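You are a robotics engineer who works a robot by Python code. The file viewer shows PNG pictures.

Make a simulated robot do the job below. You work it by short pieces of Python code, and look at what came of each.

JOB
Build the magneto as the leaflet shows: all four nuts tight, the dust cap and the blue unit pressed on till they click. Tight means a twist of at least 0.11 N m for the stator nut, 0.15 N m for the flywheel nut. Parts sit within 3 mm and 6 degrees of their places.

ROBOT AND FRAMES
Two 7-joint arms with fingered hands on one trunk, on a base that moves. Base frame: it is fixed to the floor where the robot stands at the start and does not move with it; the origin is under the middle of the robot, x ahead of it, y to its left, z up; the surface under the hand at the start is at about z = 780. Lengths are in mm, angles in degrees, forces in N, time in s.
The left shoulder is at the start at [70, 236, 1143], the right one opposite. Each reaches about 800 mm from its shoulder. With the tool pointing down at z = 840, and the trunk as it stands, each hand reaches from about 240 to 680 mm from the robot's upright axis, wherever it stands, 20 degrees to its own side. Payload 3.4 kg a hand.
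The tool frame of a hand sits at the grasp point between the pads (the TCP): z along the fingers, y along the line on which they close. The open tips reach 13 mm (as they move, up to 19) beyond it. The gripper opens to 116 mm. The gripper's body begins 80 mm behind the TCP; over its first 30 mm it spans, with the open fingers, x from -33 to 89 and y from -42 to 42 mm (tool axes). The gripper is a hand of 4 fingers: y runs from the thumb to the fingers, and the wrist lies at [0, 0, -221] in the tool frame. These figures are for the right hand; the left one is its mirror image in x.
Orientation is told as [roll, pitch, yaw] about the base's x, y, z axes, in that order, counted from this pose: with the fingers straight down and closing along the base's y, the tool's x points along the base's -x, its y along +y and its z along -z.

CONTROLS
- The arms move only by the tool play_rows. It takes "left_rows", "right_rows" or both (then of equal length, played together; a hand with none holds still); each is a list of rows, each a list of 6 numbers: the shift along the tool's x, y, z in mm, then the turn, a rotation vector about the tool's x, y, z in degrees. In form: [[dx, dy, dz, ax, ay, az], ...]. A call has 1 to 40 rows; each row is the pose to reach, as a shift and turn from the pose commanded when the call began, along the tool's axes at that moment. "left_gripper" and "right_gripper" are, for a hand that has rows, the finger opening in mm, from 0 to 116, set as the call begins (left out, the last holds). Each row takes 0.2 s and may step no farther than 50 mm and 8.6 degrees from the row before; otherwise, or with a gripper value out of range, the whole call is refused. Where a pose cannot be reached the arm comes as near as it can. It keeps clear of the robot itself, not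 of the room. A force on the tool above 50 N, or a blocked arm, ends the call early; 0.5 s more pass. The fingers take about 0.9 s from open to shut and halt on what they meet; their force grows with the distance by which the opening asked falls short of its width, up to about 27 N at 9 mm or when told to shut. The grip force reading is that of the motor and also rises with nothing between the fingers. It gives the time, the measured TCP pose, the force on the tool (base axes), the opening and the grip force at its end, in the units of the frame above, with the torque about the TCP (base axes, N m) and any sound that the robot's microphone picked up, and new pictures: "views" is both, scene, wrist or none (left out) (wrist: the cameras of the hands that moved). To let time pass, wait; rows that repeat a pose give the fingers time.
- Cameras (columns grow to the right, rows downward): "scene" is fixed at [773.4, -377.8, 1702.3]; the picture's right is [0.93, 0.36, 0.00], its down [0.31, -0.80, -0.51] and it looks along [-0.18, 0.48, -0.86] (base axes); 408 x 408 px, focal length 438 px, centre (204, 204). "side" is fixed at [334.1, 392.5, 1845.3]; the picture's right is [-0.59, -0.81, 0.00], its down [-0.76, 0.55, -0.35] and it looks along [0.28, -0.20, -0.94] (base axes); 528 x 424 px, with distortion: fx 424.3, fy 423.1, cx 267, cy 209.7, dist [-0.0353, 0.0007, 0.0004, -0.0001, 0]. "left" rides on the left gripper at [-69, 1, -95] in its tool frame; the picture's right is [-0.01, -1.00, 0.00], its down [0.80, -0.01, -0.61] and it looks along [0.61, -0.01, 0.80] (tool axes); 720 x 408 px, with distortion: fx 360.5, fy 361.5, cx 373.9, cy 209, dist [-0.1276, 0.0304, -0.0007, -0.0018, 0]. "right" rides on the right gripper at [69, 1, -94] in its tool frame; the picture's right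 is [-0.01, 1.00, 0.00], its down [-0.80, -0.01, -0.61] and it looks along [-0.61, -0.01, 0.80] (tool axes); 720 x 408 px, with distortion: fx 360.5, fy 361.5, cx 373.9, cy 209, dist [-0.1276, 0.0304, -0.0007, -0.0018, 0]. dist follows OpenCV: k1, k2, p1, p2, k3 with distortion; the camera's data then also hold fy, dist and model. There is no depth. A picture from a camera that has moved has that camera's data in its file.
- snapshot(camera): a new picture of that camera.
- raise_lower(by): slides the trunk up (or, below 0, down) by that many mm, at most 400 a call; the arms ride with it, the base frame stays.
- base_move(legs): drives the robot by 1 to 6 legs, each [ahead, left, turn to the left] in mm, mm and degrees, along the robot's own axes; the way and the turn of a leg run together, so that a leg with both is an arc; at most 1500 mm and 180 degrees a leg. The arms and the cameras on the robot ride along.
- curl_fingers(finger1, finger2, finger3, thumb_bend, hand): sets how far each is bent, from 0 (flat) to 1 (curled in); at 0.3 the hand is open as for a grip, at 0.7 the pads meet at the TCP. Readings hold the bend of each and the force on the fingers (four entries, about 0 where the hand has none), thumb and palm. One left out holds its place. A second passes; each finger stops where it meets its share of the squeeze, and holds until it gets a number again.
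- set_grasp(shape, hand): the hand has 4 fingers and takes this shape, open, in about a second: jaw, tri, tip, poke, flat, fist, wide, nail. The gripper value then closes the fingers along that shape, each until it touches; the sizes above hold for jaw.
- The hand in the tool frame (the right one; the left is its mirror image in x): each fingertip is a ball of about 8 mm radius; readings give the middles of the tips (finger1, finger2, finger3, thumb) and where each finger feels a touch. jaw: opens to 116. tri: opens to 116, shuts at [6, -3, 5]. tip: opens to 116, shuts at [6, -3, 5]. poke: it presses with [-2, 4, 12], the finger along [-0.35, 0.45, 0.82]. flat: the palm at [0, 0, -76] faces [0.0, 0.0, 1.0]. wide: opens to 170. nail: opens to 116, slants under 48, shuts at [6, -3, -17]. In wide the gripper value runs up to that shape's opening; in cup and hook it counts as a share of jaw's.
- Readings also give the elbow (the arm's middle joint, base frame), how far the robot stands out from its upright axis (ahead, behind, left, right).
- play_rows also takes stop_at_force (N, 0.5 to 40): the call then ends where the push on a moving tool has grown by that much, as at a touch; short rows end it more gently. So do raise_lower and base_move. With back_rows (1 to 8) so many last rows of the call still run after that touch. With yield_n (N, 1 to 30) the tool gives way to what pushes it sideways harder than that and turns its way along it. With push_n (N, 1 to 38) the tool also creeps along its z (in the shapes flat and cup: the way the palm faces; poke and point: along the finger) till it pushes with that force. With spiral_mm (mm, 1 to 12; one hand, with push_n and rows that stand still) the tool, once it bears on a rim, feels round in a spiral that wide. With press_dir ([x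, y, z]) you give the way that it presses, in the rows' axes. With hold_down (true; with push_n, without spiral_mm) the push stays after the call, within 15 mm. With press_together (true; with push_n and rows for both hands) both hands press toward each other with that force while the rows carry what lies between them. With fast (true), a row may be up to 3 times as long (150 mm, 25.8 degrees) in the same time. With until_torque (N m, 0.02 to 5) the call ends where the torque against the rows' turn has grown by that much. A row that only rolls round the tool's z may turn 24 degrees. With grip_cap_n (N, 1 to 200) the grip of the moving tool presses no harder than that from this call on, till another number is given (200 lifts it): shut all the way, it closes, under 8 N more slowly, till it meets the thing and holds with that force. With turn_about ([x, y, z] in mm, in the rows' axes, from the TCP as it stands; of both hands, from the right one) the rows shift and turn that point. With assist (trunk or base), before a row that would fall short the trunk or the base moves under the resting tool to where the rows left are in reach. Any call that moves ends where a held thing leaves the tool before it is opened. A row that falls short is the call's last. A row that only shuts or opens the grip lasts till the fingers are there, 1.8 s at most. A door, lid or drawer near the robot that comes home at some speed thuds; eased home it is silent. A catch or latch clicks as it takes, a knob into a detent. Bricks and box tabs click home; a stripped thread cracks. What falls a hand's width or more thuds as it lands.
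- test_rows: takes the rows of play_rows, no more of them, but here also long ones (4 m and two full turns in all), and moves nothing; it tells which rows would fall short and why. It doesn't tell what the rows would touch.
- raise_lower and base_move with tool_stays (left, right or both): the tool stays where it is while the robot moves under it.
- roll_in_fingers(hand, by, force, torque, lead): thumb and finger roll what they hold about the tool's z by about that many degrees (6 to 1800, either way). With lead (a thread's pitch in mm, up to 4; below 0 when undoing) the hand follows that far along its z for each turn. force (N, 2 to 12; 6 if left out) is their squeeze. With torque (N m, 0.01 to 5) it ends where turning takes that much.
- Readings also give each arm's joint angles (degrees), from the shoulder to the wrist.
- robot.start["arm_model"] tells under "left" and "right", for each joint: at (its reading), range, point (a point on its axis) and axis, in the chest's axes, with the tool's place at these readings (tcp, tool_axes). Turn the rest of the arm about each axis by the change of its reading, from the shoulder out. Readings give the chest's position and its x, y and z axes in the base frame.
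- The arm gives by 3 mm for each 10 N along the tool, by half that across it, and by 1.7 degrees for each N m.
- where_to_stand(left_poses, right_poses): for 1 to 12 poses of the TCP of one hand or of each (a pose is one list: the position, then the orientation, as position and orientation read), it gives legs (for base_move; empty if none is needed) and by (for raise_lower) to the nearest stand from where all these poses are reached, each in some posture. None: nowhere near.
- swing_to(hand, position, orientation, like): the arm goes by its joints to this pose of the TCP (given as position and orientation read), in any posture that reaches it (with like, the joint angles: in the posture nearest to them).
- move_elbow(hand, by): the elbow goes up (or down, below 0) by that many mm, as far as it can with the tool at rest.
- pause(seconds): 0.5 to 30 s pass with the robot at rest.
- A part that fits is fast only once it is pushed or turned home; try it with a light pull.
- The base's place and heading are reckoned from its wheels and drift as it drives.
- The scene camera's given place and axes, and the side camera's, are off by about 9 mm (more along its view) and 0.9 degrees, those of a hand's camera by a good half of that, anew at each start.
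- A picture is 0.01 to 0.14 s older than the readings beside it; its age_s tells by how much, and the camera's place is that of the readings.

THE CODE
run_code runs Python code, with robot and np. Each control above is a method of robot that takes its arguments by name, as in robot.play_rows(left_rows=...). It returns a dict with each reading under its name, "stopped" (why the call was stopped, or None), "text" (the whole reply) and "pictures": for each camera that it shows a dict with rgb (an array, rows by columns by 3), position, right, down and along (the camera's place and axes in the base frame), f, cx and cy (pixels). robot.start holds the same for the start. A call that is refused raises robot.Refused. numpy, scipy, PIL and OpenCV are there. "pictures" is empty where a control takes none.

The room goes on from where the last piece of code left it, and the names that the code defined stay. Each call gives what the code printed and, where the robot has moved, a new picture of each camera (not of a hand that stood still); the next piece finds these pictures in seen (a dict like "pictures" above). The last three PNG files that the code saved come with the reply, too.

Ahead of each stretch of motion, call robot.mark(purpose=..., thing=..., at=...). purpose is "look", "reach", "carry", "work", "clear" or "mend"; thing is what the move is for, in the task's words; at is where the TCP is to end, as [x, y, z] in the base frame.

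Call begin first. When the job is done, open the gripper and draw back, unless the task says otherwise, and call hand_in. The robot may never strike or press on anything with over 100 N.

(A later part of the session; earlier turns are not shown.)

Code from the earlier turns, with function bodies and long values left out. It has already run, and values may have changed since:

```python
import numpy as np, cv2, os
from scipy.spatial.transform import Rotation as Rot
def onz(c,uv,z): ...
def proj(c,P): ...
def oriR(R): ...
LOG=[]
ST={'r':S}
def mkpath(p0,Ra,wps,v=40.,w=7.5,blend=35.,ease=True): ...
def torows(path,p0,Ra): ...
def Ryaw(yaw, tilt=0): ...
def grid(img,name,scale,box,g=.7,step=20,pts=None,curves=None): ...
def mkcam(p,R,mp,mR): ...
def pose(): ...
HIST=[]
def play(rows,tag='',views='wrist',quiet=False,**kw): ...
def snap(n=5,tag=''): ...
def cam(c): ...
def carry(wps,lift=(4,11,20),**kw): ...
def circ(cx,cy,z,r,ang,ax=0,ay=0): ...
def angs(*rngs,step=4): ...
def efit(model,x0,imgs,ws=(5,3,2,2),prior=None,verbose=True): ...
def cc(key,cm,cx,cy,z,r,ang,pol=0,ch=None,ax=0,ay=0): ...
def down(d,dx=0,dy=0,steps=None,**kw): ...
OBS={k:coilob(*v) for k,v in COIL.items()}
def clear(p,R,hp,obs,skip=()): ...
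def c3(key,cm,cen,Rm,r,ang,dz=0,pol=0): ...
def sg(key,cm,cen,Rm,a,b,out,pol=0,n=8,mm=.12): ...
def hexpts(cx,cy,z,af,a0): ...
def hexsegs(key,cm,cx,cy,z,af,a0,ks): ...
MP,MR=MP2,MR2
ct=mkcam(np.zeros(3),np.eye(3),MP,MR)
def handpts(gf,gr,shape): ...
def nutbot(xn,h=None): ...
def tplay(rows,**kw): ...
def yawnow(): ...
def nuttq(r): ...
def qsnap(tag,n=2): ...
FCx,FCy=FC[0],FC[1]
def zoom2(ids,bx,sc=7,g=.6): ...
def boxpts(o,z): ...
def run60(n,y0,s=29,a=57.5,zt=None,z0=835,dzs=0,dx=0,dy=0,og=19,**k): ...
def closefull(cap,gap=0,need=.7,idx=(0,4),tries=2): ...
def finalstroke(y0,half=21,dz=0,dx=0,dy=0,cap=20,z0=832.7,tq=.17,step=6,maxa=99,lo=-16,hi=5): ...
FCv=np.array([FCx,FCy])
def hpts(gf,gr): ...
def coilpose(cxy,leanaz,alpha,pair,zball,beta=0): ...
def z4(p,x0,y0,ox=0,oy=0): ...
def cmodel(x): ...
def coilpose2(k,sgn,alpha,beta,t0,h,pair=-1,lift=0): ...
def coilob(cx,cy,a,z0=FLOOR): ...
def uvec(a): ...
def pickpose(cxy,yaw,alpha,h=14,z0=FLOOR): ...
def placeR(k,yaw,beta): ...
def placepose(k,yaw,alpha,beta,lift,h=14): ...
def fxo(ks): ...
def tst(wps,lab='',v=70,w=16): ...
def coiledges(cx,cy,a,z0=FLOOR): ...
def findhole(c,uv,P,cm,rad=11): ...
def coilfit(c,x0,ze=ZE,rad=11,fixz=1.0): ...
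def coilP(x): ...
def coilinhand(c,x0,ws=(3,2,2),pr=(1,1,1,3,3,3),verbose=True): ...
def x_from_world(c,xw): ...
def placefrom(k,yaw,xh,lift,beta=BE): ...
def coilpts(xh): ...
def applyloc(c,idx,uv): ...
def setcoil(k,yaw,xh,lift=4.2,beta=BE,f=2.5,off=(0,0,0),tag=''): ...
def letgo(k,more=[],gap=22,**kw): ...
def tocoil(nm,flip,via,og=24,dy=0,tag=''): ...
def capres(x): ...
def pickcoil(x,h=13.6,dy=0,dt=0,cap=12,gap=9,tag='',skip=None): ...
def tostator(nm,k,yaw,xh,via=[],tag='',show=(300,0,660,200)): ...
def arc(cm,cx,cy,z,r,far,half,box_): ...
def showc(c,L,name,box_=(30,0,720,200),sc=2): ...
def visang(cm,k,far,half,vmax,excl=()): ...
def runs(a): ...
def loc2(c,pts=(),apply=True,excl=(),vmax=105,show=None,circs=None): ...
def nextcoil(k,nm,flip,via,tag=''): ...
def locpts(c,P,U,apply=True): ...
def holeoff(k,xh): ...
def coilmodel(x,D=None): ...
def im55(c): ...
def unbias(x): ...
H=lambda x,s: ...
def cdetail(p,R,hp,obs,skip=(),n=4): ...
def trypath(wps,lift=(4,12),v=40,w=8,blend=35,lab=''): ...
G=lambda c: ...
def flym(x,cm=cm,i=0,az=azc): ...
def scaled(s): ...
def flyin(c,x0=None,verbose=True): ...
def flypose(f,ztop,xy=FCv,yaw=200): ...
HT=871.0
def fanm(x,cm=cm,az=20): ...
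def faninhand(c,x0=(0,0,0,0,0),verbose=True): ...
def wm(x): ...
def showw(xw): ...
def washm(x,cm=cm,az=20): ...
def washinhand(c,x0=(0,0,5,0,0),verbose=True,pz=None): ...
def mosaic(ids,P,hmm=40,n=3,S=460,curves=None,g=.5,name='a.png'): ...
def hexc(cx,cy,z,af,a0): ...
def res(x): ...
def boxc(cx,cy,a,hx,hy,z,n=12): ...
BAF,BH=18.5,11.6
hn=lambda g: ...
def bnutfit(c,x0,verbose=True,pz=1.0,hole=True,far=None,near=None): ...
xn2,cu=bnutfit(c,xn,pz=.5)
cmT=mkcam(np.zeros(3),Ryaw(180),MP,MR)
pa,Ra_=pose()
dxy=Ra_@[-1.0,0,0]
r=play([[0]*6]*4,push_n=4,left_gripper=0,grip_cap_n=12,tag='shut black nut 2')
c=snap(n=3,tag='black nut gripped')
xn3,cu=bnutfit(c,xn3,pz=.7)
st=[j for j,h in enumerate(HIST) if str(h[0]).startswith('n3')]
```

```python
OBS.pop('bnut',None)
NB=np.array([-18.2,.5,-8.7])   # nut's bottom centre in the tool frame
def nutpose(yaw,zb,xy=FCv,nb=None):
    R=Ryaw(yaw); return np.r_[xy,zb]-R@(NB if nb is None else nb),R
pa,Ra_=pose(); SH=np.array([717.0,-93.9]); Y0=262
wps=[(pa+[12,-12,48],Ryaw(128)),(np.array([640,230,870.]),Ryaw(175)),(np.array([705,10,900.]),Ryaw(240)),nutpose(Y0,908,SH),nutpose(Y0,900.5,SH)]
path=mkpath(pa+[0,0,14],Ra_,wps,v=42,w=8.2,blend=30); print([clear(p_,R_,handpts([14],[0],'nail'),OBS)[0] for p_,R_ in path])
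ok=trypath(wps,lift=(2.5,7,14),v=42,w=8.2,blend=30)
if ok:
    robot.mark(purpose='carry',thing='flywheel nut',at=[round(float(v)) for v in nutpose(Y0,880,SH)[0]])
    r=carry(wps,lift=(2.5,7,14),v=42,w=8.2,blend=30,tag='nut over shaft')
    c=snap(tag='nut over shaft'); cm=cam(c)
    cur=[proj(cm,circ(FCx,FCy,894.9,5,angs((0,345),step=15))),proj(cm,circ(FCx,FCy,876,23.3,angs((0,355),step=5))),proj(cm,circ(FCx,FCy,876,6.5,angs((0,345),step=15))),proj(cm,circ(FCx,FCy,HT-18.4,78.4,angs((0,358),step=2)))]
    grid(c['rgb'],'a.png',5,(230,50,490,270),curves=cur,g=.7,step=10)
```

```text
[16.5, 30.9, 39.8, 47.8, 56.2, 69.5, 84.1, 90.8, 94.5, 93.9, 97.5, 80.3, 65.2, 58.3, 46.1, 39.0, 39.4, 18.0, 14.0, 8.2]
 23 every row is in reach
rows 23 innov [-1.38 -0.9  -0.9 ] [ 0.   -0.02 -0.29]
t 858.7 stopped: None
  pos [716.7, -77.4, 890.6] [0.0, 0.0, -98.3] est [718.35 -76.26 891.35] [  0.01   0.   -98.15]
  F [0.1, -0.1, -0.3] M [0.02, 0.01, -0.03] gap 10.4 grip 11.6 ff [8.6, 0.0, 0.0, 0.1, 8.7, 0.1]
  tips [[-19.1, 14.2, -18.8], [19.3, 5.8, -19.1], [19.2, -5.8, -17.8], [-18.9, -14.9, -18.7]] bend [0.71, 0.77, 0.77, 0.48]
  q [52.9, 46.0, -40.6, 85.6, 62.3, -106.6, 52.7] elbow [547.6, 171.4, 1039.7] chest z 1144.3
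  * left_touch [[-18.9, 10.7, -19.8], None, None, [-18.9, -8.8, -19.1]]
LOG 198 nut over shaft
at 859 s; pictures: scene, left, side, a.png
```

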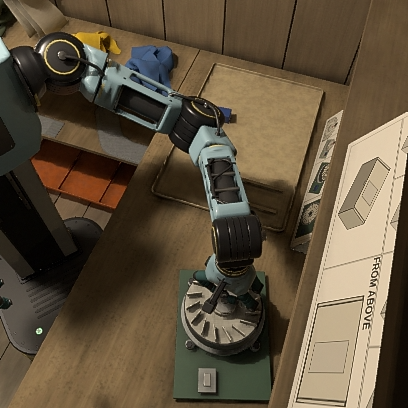

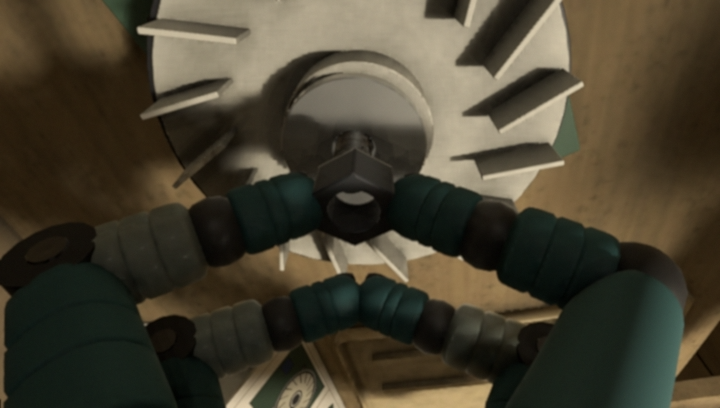

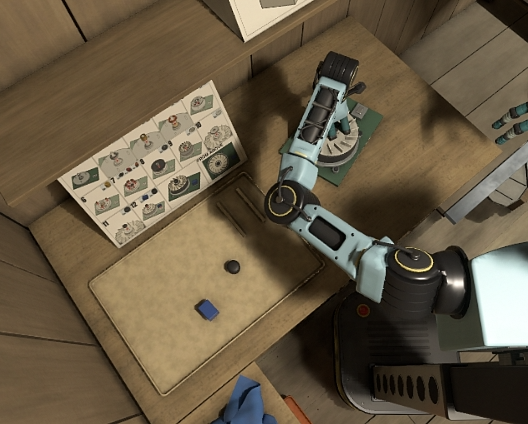

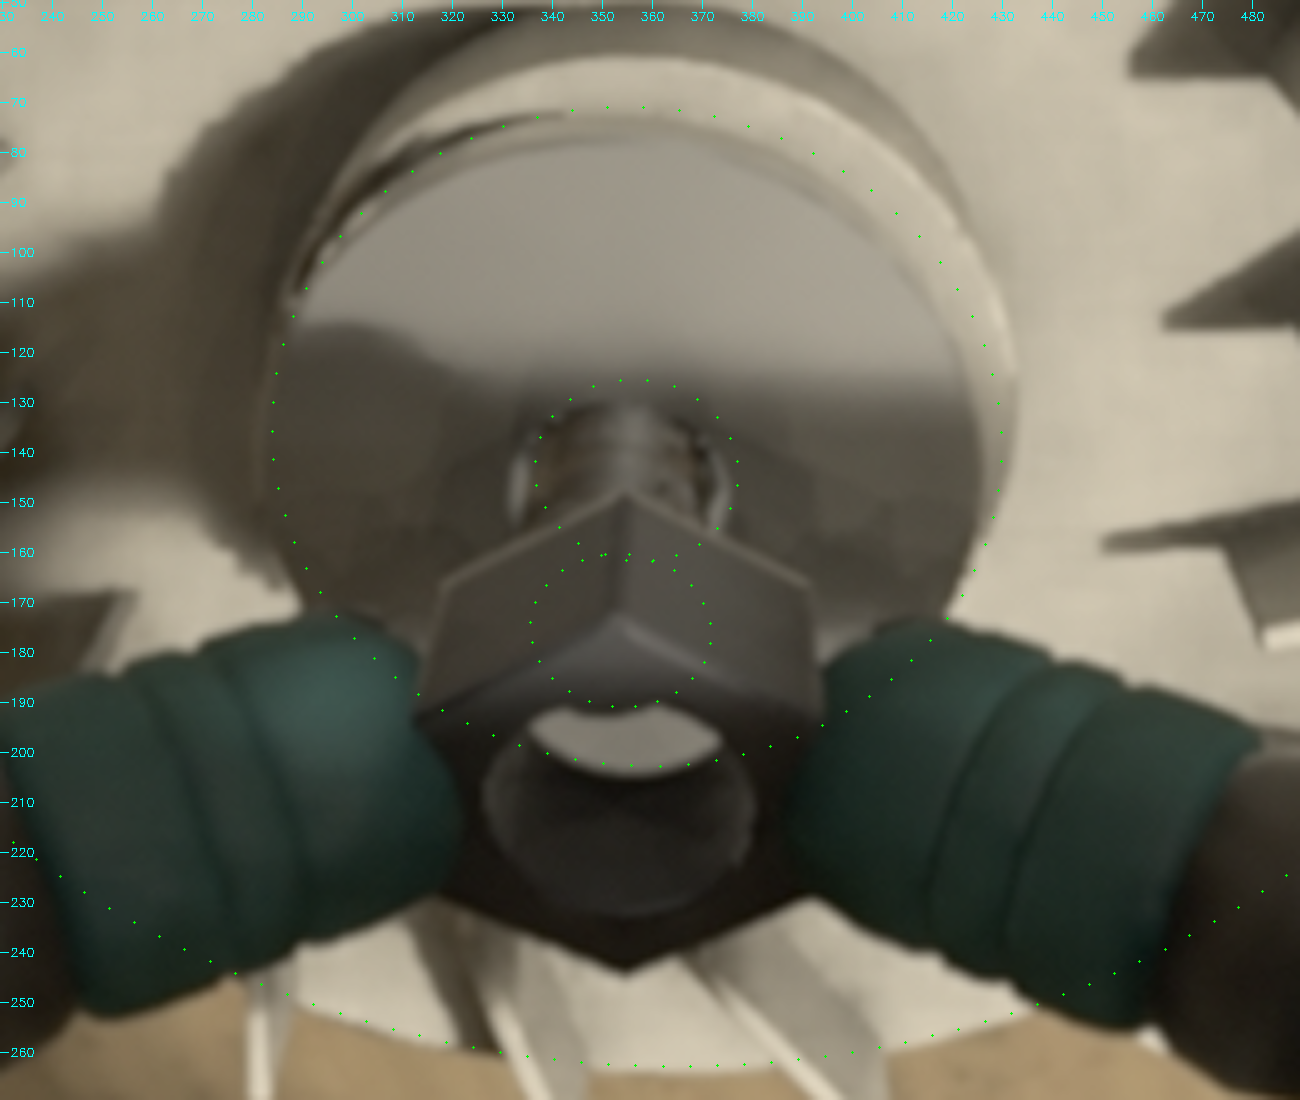

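```python
def bninhand(c,x0=(-18.2,.5,-20.3,30,0,0),ws=(4,3,2,2),verbose=True,pz=1.):
    x0=np.array(x0,float)
    def m(x):
        cen=x[:3]; Rm=Rot.from_euler('zyx',x[3:6],degrees=True).as_matrix(); L=[]; H=np.array(hexpts(0,0,0,BAF,0))
        for k in range(6):
            n=np.array([np.cos(np.radians(60*k)),np.sin(np.radians(60*k)),0]); a=np.radians(x0[3]+60*k)
            if np.cos(a)>.4: L.append(sg(0,ct,cen,Rm,H[(k-1)%6],H[k],n,0,6,.2))
            if np.cos(a)<-.4: L.append(sg(0,ct,cen,Rm,H[(k-1)%6]+[0,0,BH],H[k]+[0,0,BH],n,0,6,.2))
        return L+[c3(0,ct,cen,Rm,6.3,angs((130,230),step=12),0,0),c3(0,ct,cen+Rm@[0,0,BH],Rm,6.3,angs((-40,40),step=10),0,0)]
    return efit(m,x0,{0:G(c)},ws=ws,prior=lambda x:np.r_[x[4:6]/4,(x[2]-x0[2])/pz]*.5,verbose=verbose)
xi,cu=bninhand(c); nb=nutbot(xi,BH); print('bottom',nb)
grid(c['rgb'],'a.png',8,(290,130,420,255),curves=cu,g=.6,step=10)
tip=onz(cm,proj(cm,[FCx,FCy,894.9])[0]+[-.4,1.5],894.9); print(tip,c['pe']+c['Re']@nb)
```

```text
fit [-18.03   0.43 -20.16  30.39   0.84  -1.66] | rms [(6, 0.13), (6, 0.07), (5, 0.05), (6, 0.06), (7, 0.1), (8, 0.08)]
bottom [-17.86   0.76  -8.56]
[717.49 -93.38 894.9 ] [716.57 -94.04 899.92]
at 859 s; pictures: a.png
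```

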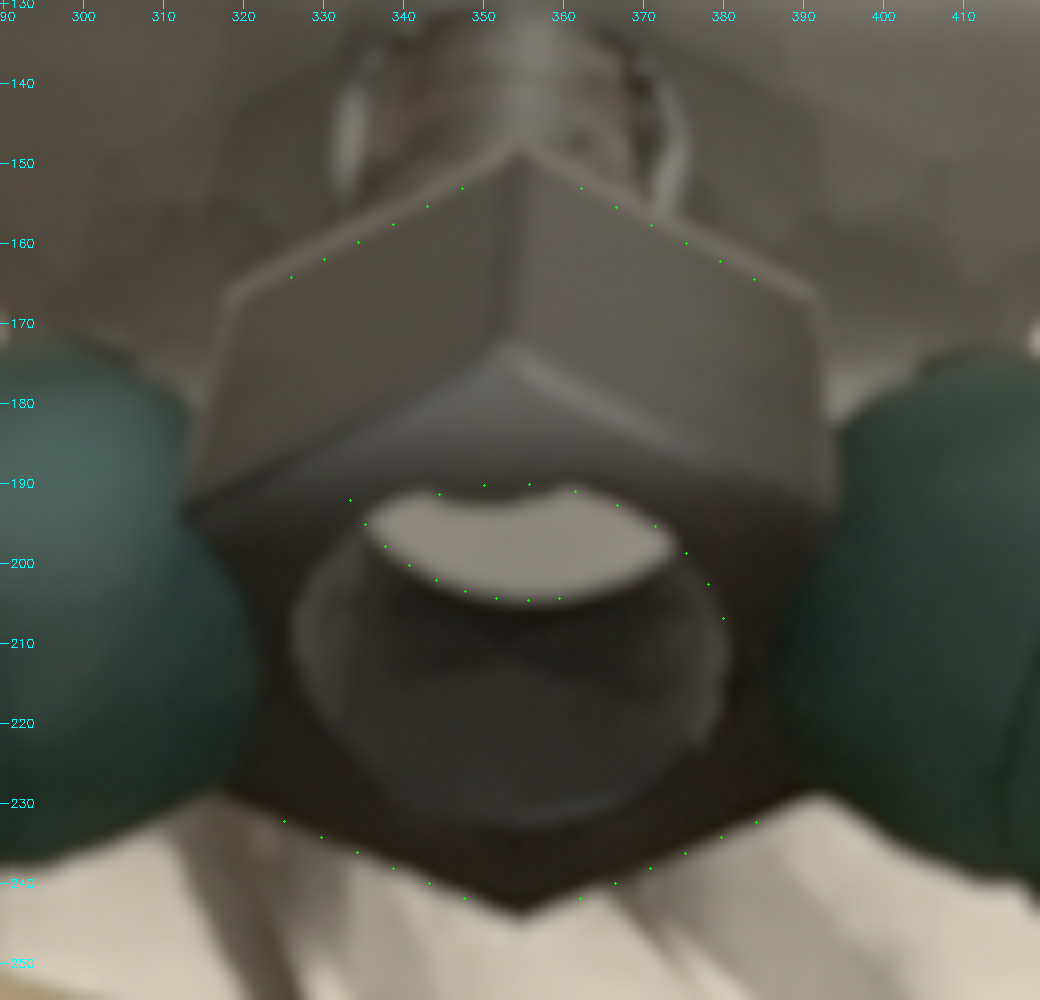

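```python
tip=onz(cm,proj(cm,[FCx,FCy,894.9])[0]+[-1.4,1.3],894.9); d=tip-(c['pe']+c['Re']@[-17.95,.7,-8.56]); print(d)
r=down(23,d[0],d[1],steps=[1.5,1.5,1.5,1.5,2,2.5,2.5,2.5,2,2,1.75,1.75],stop_at_force=3.5,tag='nut onto shaft')
c=snap(tag='nut on thread'); xi2,cu=bninhand(c,xi); print('nut top z',c['pe'][2]-xi2[2])
grid(c['rgb'],'a.png',5,(230,80,490,290),curves=cu,g=.6,step=10)
```

```text
[ 1.26  0.65 -5.01]
rows 12 innov [0.05 0.59 4.44] [-0.07  0.13 -0.18]
t 861.6 stopped: stopped in row 12 (left hand): the force on the tool changed by as much as was asked; the commanded pose now lies on the row's line, as far along as the tool got
  pos [719.1, -75.0, 872.6] [-0.1, -0.1, -98.3] est [719.66 -75.02 872.8 ] [ -0.11  -0.09 -98.32]
  F [-1.4, 2.0, 0.3] M [-0.02, 0.02, -0.04] gap 10.4 grip 12.2 ff [9.0, 0.1, 0.0, 0.1, 10.0, 0.0]
  tips [[-19.1, 14.2, -18.8], [19.3, 5.8, -19.1], [19.2, -5.8, -17.8], [-18.9, -14.9, -18.7]] bend [0.71, 0.77, 0.77, 0.48]
  q [51.2, 45.7, -41.1, 84.4, 61.3, -104.2, 51.8] elbow [546.5, 172.1, 1033.8] chest z 1144.2
  * left_touch [[-19.5, 10.5, -19.0], None, None, [-19.3, -9.0, -19.4]]
  * stopped in row 12 (left hand) the force on the tool changed by as much as was asked; the commanded pose now lies on the row's line, as far along as the tool got
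LOG 199 nut on thread
fit [-19.36   0.36 -22.33  29.27  -1.97   0.11] | rms [(6, 0.12), (6, 0.06), (1, 0.22), (6, 0.14), (7, 0.14), (5, 0.84)]
nut top z 895.1229094350934
at 862 s; pictures: scene, left, side, a.png
```

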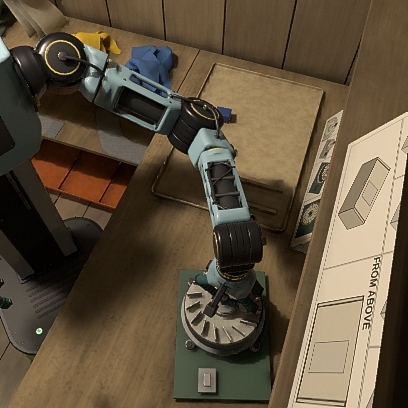

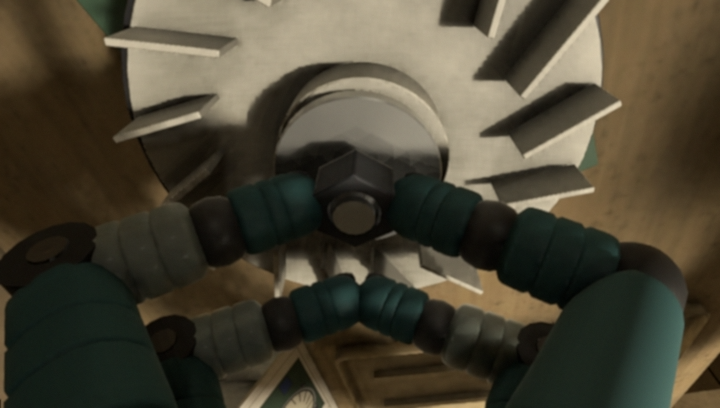

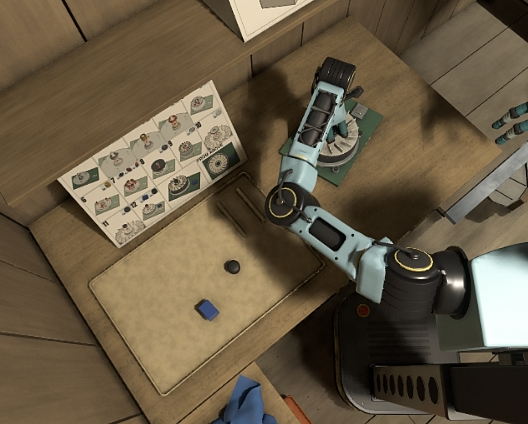

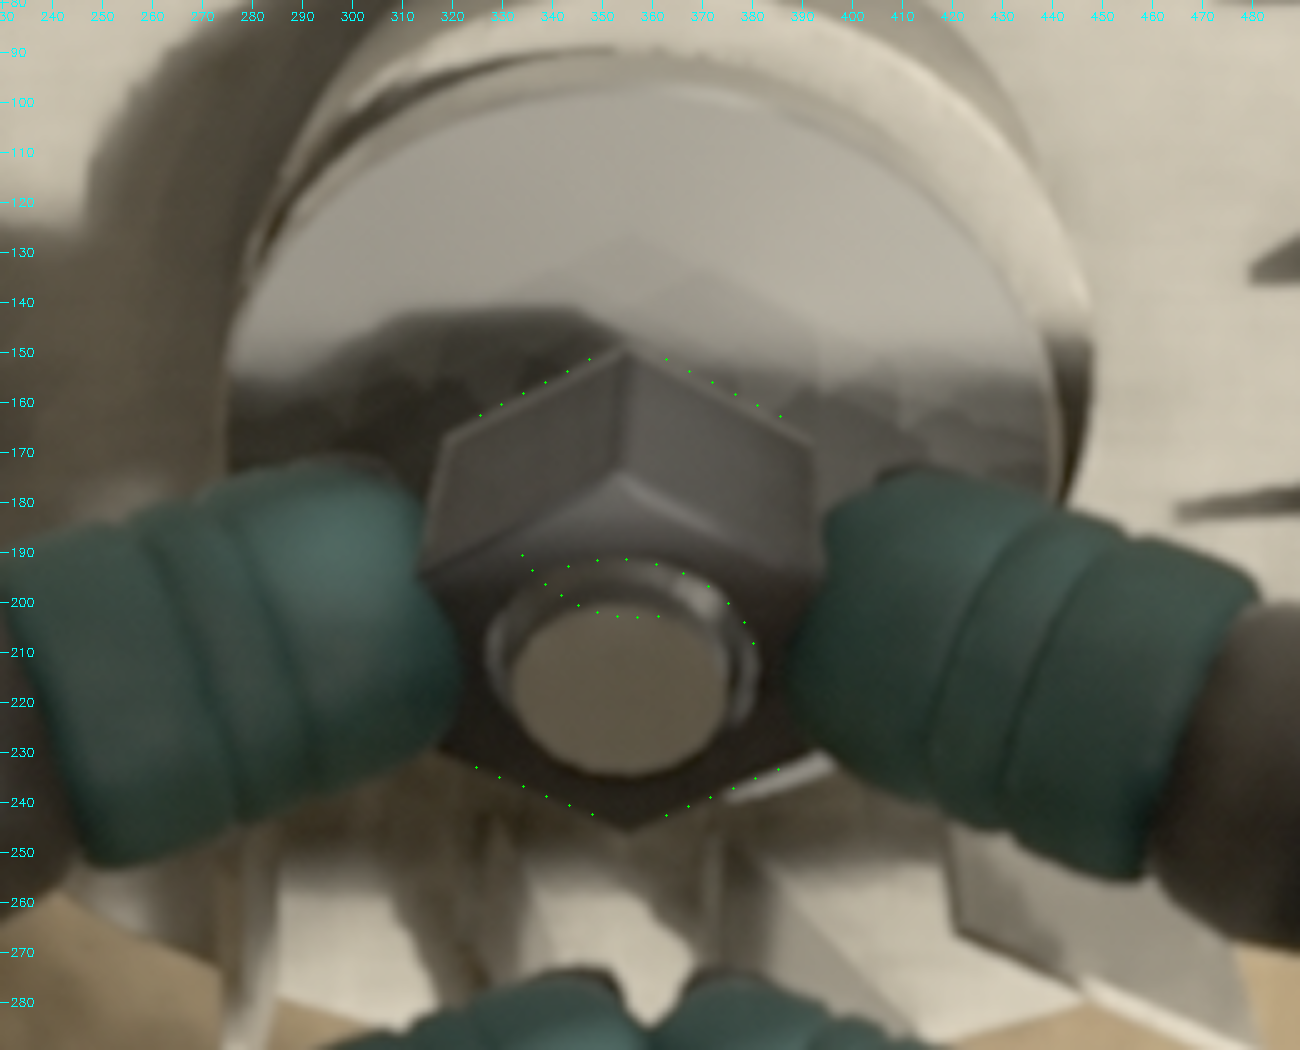

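```python
PV=[-17.8,.45,0]
pa,Ra_=pose(); piv=pa+Ra_@np.array(PV)
def circpath(y0,y1,n,dz=0): return [(piv+[0,0,-dz*t]-Ryaw(y0+(y1-y0)*t)@np.array(PV),Ryaw(y0+(y1-y0)*t)) for t in np.linspace(0,1,n+1)[1:]]
print(robot.test_rows(left_rows=torows(circpath(262,48,14,1)+circpath(48,352,20),pa,Ra_))['text'][:300])
robot.mark(purpose='work',thing='flywheel nut',at=[717,-94,868])
a=205; n=15; fr=np.cumsum(np.r_[.3,.6,np.ones(n-4),.7,.35]); fr/=fr[-1]
r=tplay([[0,0,min(1,t*8)*.7+t*a/360*1.3,0,0,a*t] for t in fr],until_torque=.1,fast=True); nuttq(r)
c=snap(n=3,tag='f1'); cm=cam(c)
grid(c['rgb'],'a.png',5,(230,80,490,290),g=.6,step=10)
```

```text
left hand would fall short: row 12, 13, 14, 15, 16, 17 (row 12: joint 6, 7 at its end (1 is at the shoulder); short by 2.0 mm and 47.0 degrees; another posture of the arm reaches the last pose; with assist the robot looks for a place from which the rows are in reach)
left fingertips at the last pose
t 865.0 yaw 56.8 z 871.9 F [0.1, -0.6, 2.8] M [0.03, 0.0, 0.01] gap 10.4 ff [9.4, 0.0, 0.0, 10.1] [[-19.8, 10.2, -19.6], None, None, [-17.9, -8.8, -19.3]]  {}
  nut twist 0.017 F tool [ 0.4 -0.4 -2.8] tips [-19.1, 14.2, -18.8] [-18.9, -14.9, -18.7]
LOG 200 f1
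at 865 s; pictures: scene, left, side, a.png
```

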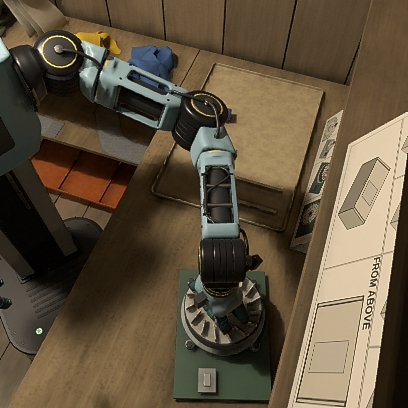

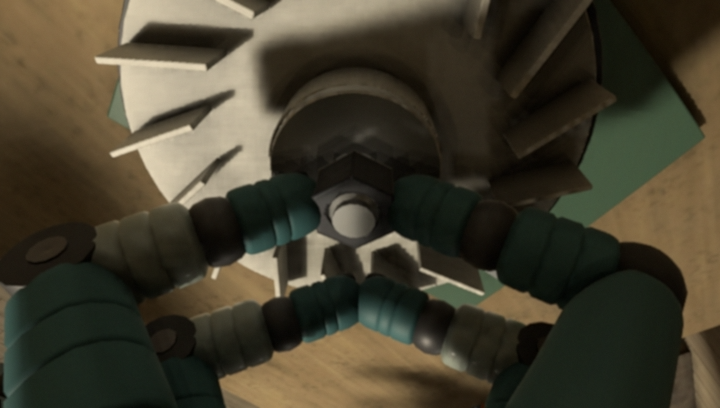

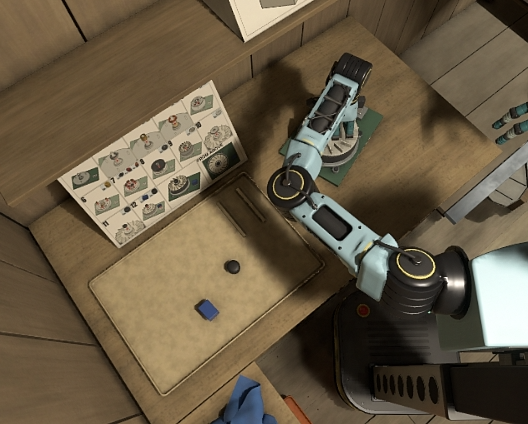

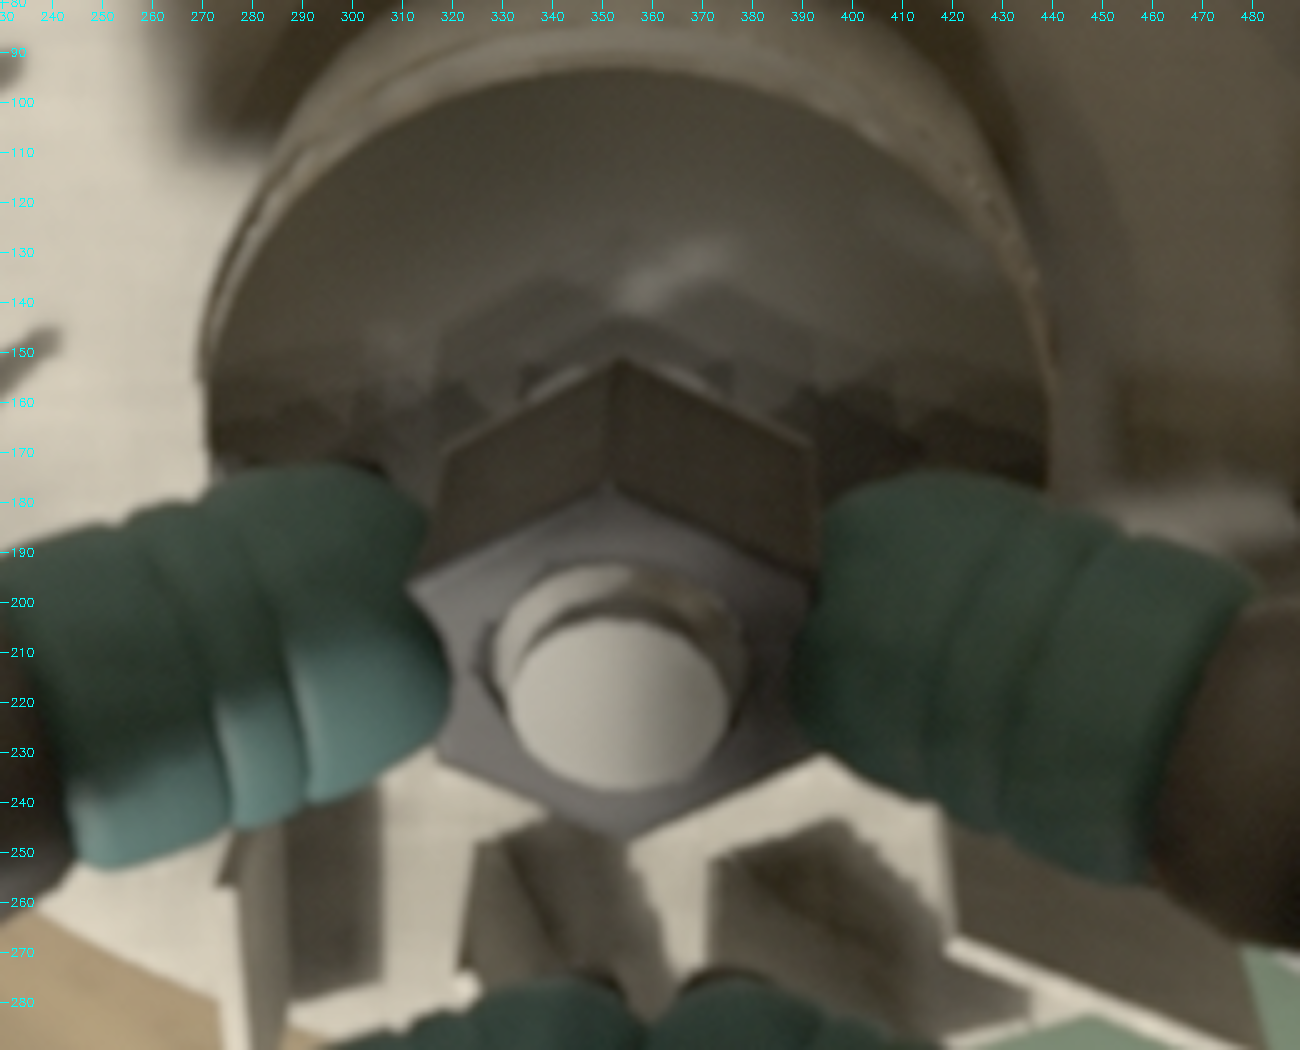

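```python
def nutstate(c,z0,a0=None,show=True,verbose=False):
    cm=cam(c); yw=oriR(c['Re'])[2]%360; P0=c['pe']+c['Re']@np.array(PV); az=(yw+180)%360
    xt,cu1=efit(lambda x:[cc(0,cm,x[0],x[1],894.9,x[2],angs((az-80,az+80),step=10),0),cc(0,cm,x[0],x[1],894.9,x[2],angs((az+150,az+210),step=10),0)],[P0[0],P0[1],5.0],{0:G(c)},ws=(6,4,2),verbose=verbose,prior=lambda x:[(x[2]-5.05)*8])
    a0=yw+90 if a0 is None else a0
    far=[k for k in range(6) if np.cos(np.radians(a0+60*k-az))>.6]; near=[k for k in range(6) if np.cos(np.radians(a0+60*k-az))<-.6]
    xn,cu2=efit(lambda x:hexsegs(0,cm,xt[0],xt[1],x[0],BAF,x[1],far)+hexsegs(0,cm,xt[0],xt[1],x[0],BAF,x[1],near)+hexsegs(0,cm,xt[0],xt[1],x[0]-BH,BAF,x[1],near),[z0,a0],{0:G(c)},ws=(4,3,2),verbose=verbose)
    ax=c['Re'].T@(np.r_[xt[:2],xn[0]]-c['pe'])
    print('LOG',c['i'],'axis in tool',ax.round(2),'nut top',round(xn[0],2),'delta',round((yw+90-xn[1]+30)%60-30,1))
    if show: grid(c['rgb'],'a.png',6,(260,120,460,290),curves=cu1+cu2,g=.6,step=10)
    return xt,xn,ax
nutstate(LOG[199],893,show=False,verbose=True); s=nutstate(LOG[200],892.4,verbose=True)
print(ST['r']['left_joint angles'])
import inspect as _i; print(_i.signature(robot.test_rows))
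a=300; n=14; fr=np.cumsum(np.r_[.5,np.ones(n-2),.5]); fr/=fr[-1]
try: print(robot.test_rows(left_rows=[[0,0,0,0,0,-a*t] for t in fr],turn_about=PV)['text'][:300])
except Exception as e: print('E',e)
```

```text
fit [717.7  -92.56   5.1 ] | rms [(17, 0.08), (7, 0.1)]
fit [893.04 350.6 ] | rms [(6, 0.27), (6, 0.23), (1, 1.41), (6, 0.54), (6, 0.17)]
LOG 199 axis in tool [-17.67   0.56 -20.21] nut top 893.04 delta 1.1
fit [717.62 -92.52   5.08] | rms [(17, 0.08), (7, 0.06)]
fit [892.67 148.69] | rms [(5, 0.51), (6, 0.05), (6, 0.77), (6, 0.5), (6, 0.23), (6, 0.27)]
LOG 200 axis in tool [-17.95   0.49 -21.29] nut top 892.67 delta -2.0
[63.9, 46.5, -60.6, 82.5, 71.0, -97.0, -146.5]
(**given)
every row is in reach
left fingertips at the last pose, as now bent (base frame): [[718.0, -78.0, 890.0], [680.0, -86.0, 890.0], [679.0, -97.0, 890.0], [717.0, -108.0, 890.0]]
at 865 s; pictures: scene, side, a.png
```

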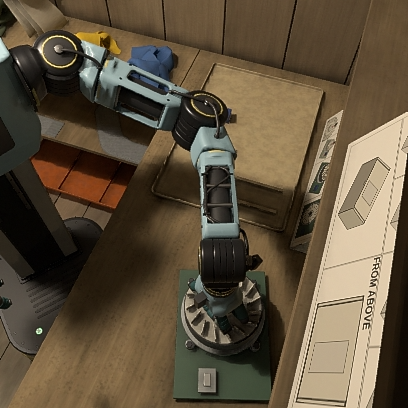

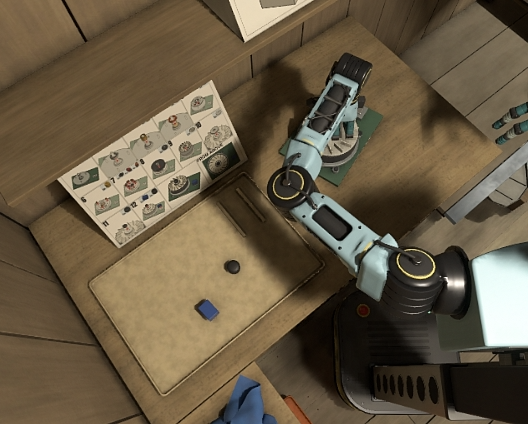

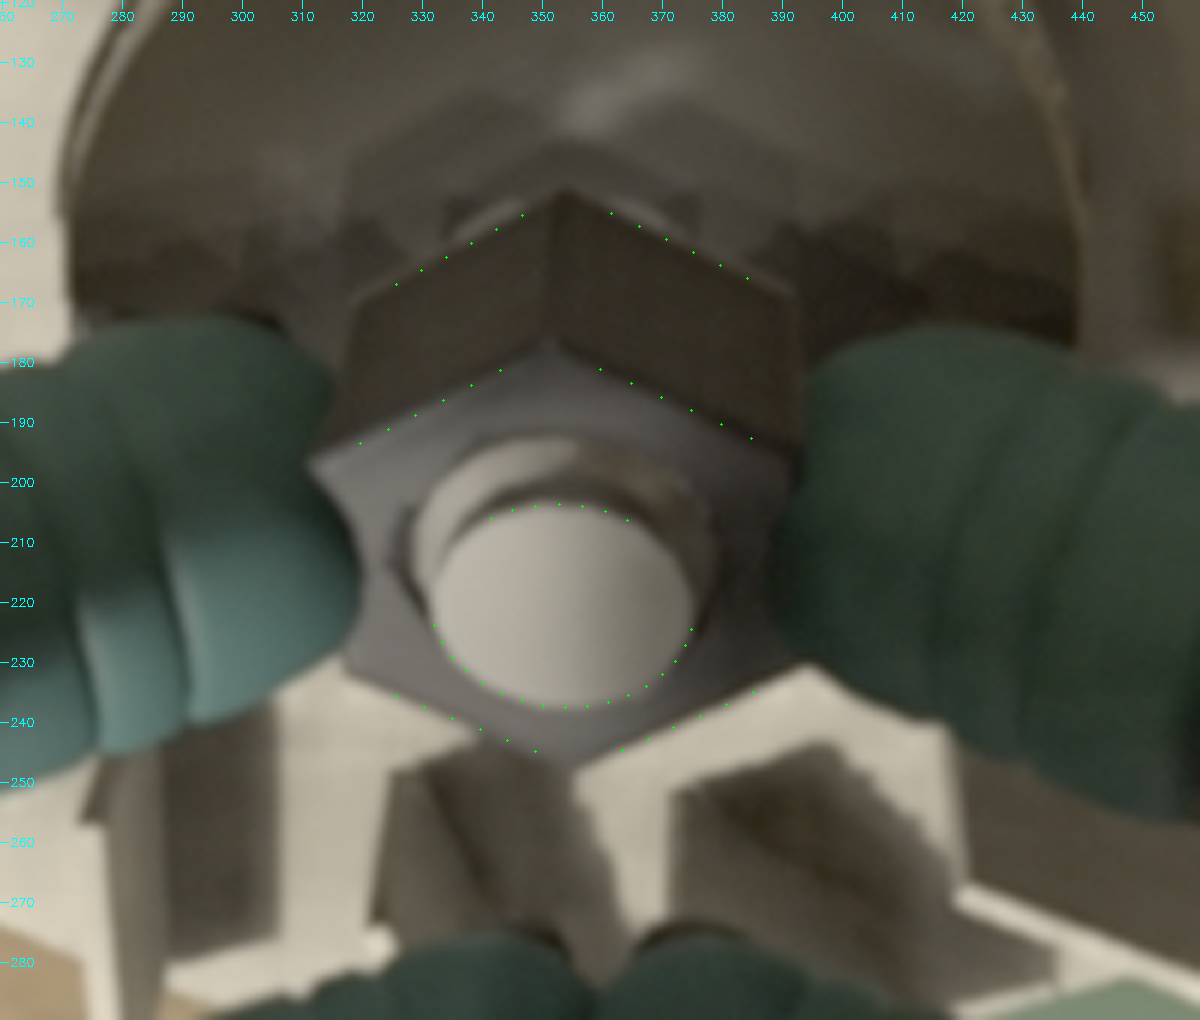

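```python
PV=[-18.8,.35,0]
def backB(a,dx=0,dy=0,dz=0,gap=26,hop=0):
    n=int(np.ceil(abs(a)/24.5))+1; fr=np.cumsum(np.r_[.45,np.ones(n-2),.55]); fr/=fr[-1]
    return tplay([[0,0,-hop*.6,0,0,0]]+[[dx*min(1,3*t),dy*min(1,3*t),dz*t-(hop if t<.97 else 0),0,0,-a*t] for t in fr],left_gripper=gap,fast=True)
def fwdB(a,pitch=1.25,cap=11,tq=.1,step=22,wait=3,gap=9,push=.3):
    n=int(np.ceil(a/step))+1; fr=np.cumsum(np.r_[.4,np.ones(n-2),.6]); fr/=fr[-1]
    return tplay([[0,0,0,0,0,0]]*wait+[[0,0,push*min(1,5*t)+pitch*a/360*t,0,0,a*t] for t in fr],left_gripper=gap,grip_cap_n=cap,until_torque=tq,fast=True)
r=backB(302,dx=.9,dy=.1); c=qsnap('b1'); s=nutstate(c,892.6); print(r['left_joint angles'])
```

```text
t 869.1 yaw -1.0 z 872.0 F [-0.3, -0.2, -0.4] M [-0.05, 0.0, 0.02] gap 26.7 ff [0.1, 0.0, 0.1, 0.0]   {}
LOG 201 axis in tool [-17.8    0.3  -21.41] nut top 892.8 delta -0.3
[47.4, 41.3, -36.2, 87.9, 56.7, -107.9, 151.6]
at 869 s; pictures: scene, left, side, a.png
```

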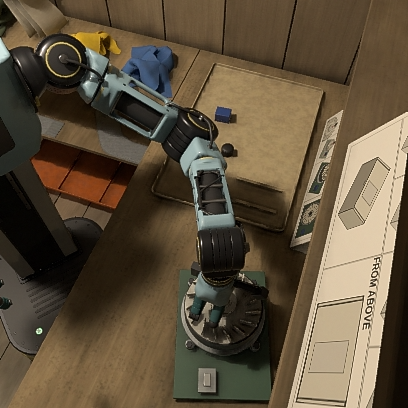

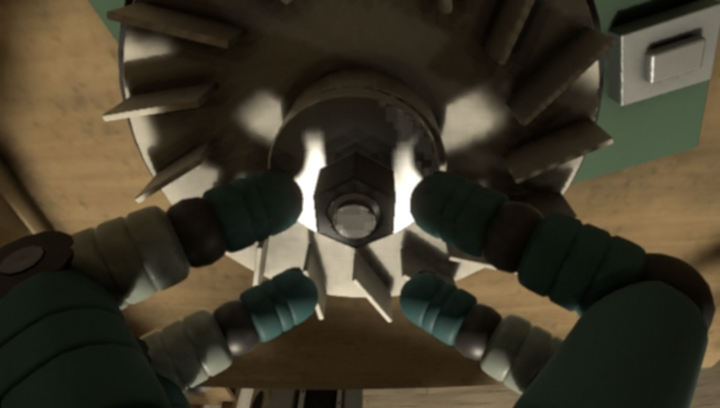

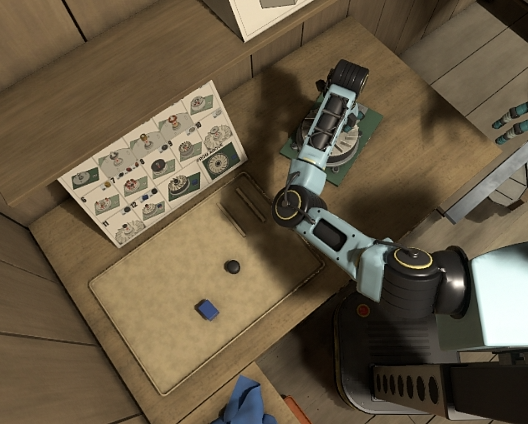

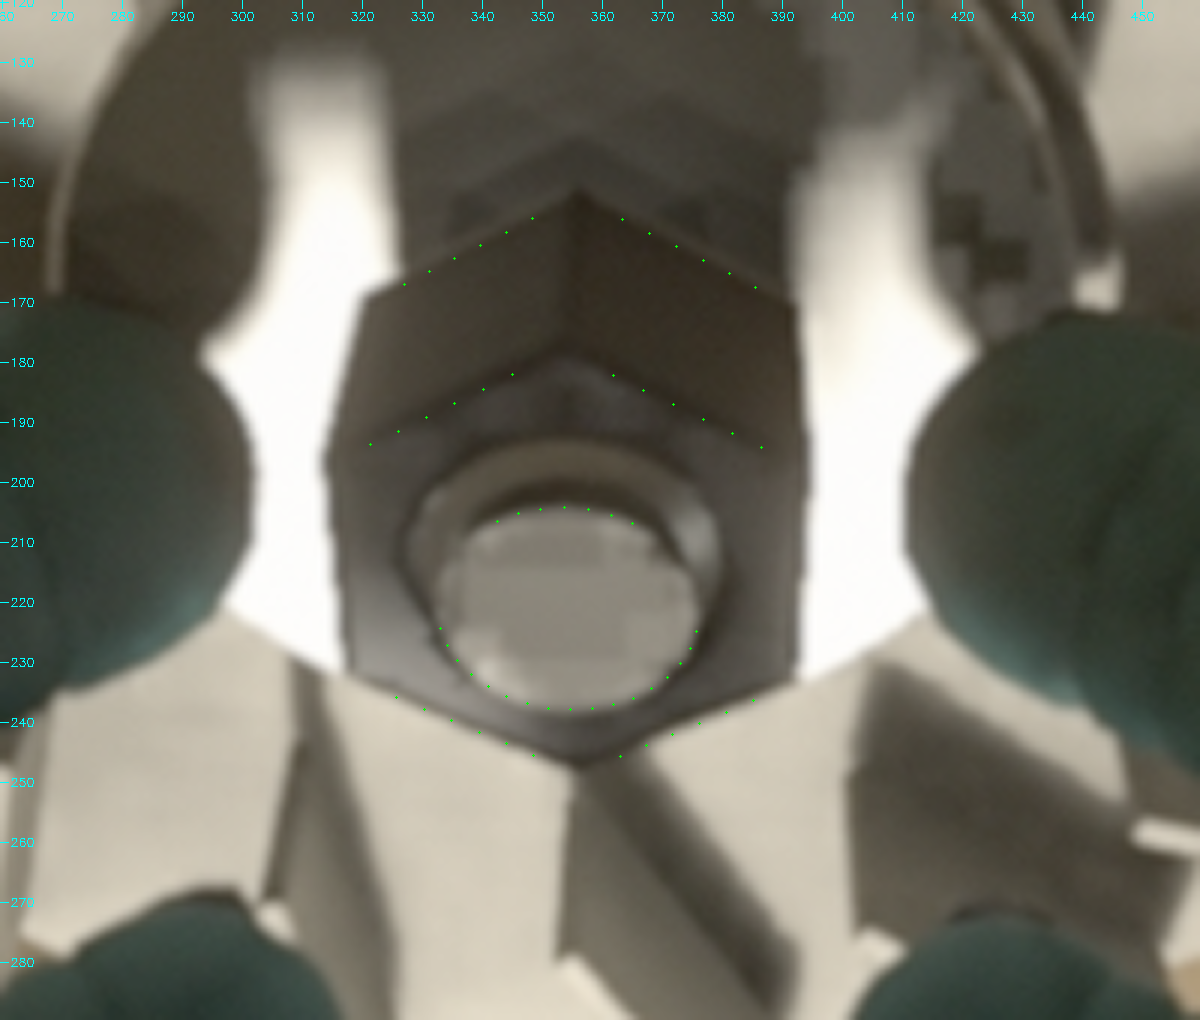

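```python
r=fwdB(301,push=0,pitch=1.1); nuttq(r); c=qsnap('f2'); s=nutstate(c,891.8); print(r['left_joint angles'])
```

```text
t 873.9 yaw 57.9 z 870.3 F [0.2, 1.3, 0.3] M [0.0, 0.06, 0.04] gap 12.6 ff [10.4, 0.0, 0.0, 9.8] [[-18.8, 10.4, -18.7], None, None, [-18.2, -10.2, -17.8]]  {}
  nut twist 0.031 F tool [-1.2  0.5 -0.3] tips [-18.3, 14.8, -18.7] [-19.0, -14.5, -18.1]
LOG 202 axis in tool [-17.59   0.66 -21.27] nut top 891.73 delta -1.4
[66.0, 47.1, -64.0, 82.4, 72.8, -95.4, -144.8]
at 874 s; pictures: scene, left, side, a.png
```

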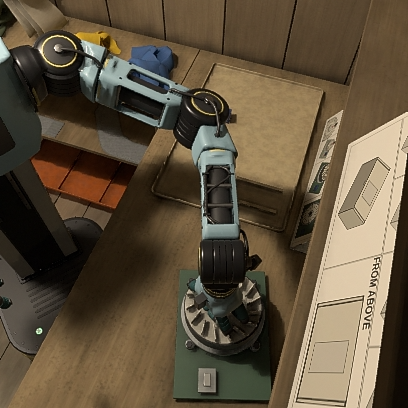

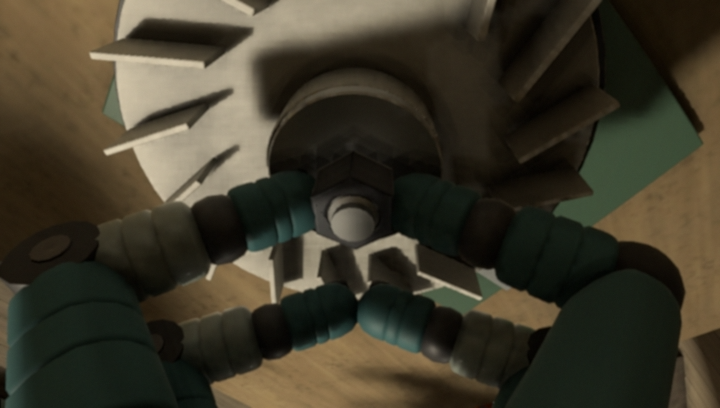

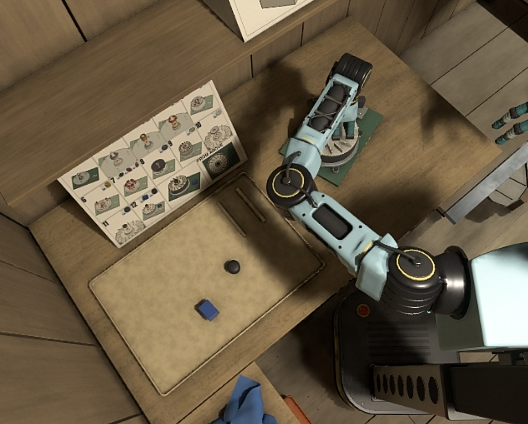

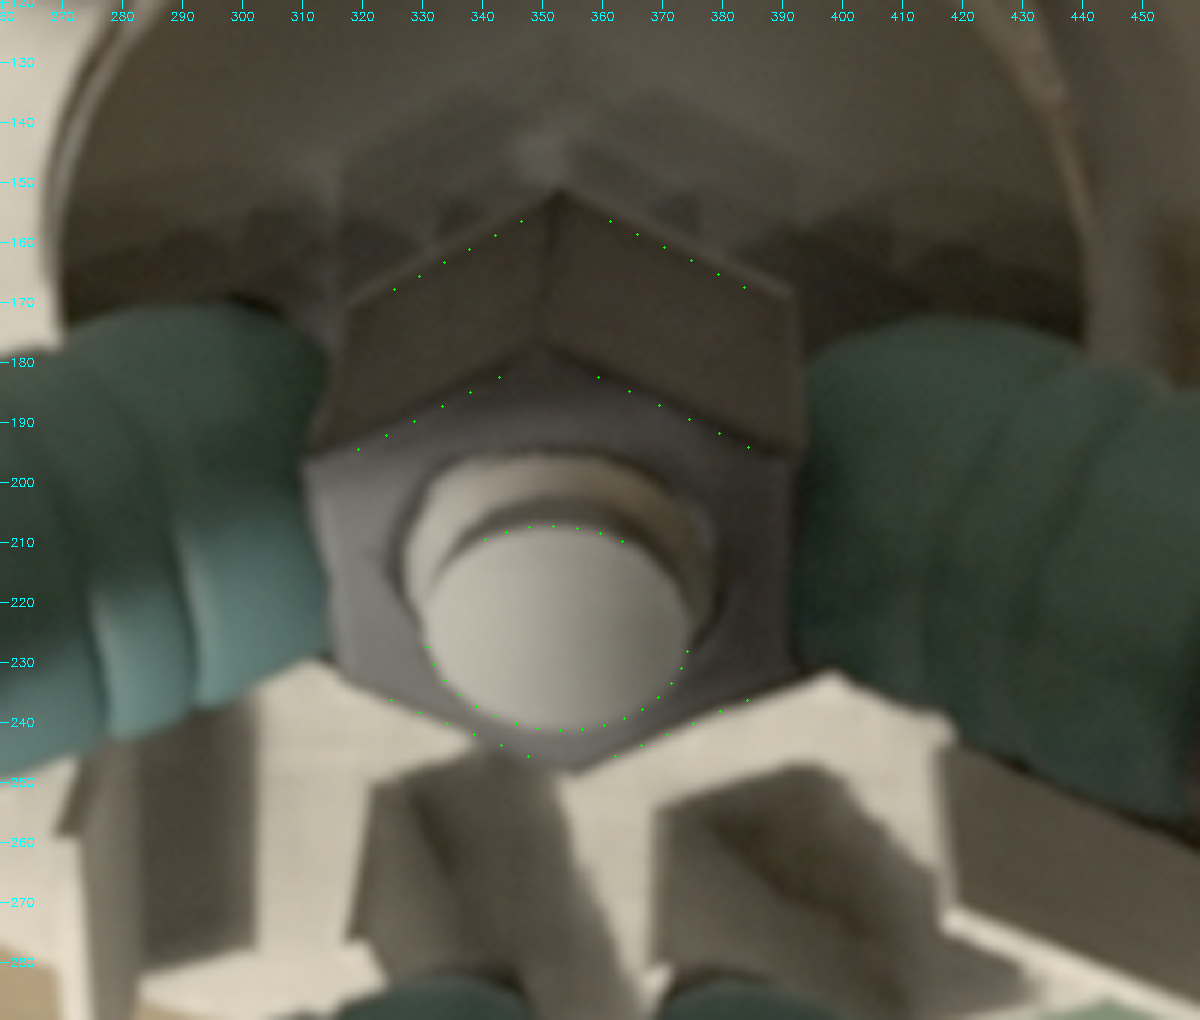

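```python
ztop=891.7
for k in range(2):
    dl=((yawnow()+90-s[1][1]+30)%60-30)
    r=backB(300-dl); c=qsnap('b'); s=nutstate(c,ztop,show=False)
    d2=((yawnow()+90-s[1][1]+30)%60-30)
    if abs(d2)>8 or abs(s[2][0]+17.8)>1.5 or abs(s[2][1]-.4)>1.5: print('check'); break
    r=fwdB(300+(yawnow()-358+180)%360-180,push=0,pitch=1.25); t=nuttq(r); ztop-=1.05; c=qsnap('f'); s=nutstate(c,ztop); print(r['left_joint angles'])
    if r['stopped'] or t>.08: break
```

```text
t 878.2 yaw -0.8 z 870.4 F [0.5, 0.3, -0.4] M [-0.01, -0.01, 0.01] gap 25.6 ff [0.0, 0.0, 0.0, 0.0]   {}
LOG 203 axis in tool [-17.65   0.75 -21.22] nut top 891.69 delta -1.7
t 883.1 yaw 58.0 z 870.1 F [-0.3, -1.9, 0.8] M [0.0, 0.0, -0.02] gap 12.1 ff [8.1, 0.1, 0.1, 10.2] [[-19.1, 10.3, -17.0], None, None, [-17.4, -9.7, -15.5]]  {}
  nut twist -0.006 F tool [ 1.8 -0.8 -0.8] tips [-19.3, 14.6, -17.8] [-18.8, -15.3, -17.2]
LOG 204 axis in tool [-17.77   0.55 -21.29] nut top 890.71 delta -2.9
[67.0, 47.8, -65.7, 82.8, 73.8, -94.5, -144.4]
t 887.3 yaw 1.2 z 869.4 F [-0.1, 0.0, 0.4] M [0.04, 0.01, -0.02] gap 26.2 ff [0.5, 0.0, 0.0, 0.0] [[-20.6, 19.0, -7.9], None, None, None]  {}
LOG 205 axis in tool [-18.48   0.18 -20.63] nut top 890.05 delta -1.4
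t 892.2 yaw 58.3 z 867.5 F [-0.1, -0.5, 3.0] M [0.05, -0.02, 0.01] gap 12.1 ff [13.9, 0.1, 0.1, 13.1] [[-17.9, 10.1, -16.1], None, None, [-17.9, -10.9, -16.2]]  {}
  nut twist 0.013 F tool [ 0.5 -0.2 -3. ] tips [-18.0, 14.9, -18.0] [-18.8, -15.3, -18.3]
LOG 206 axis in tool [-18.78   0.31 -21.28] nut top 889.64 delta -2.2
[65.8, 47.1, -64.2, 82.4, 72.7, -95.0, -144.3]
at 892 s; pictures: scene, side, a.png
```

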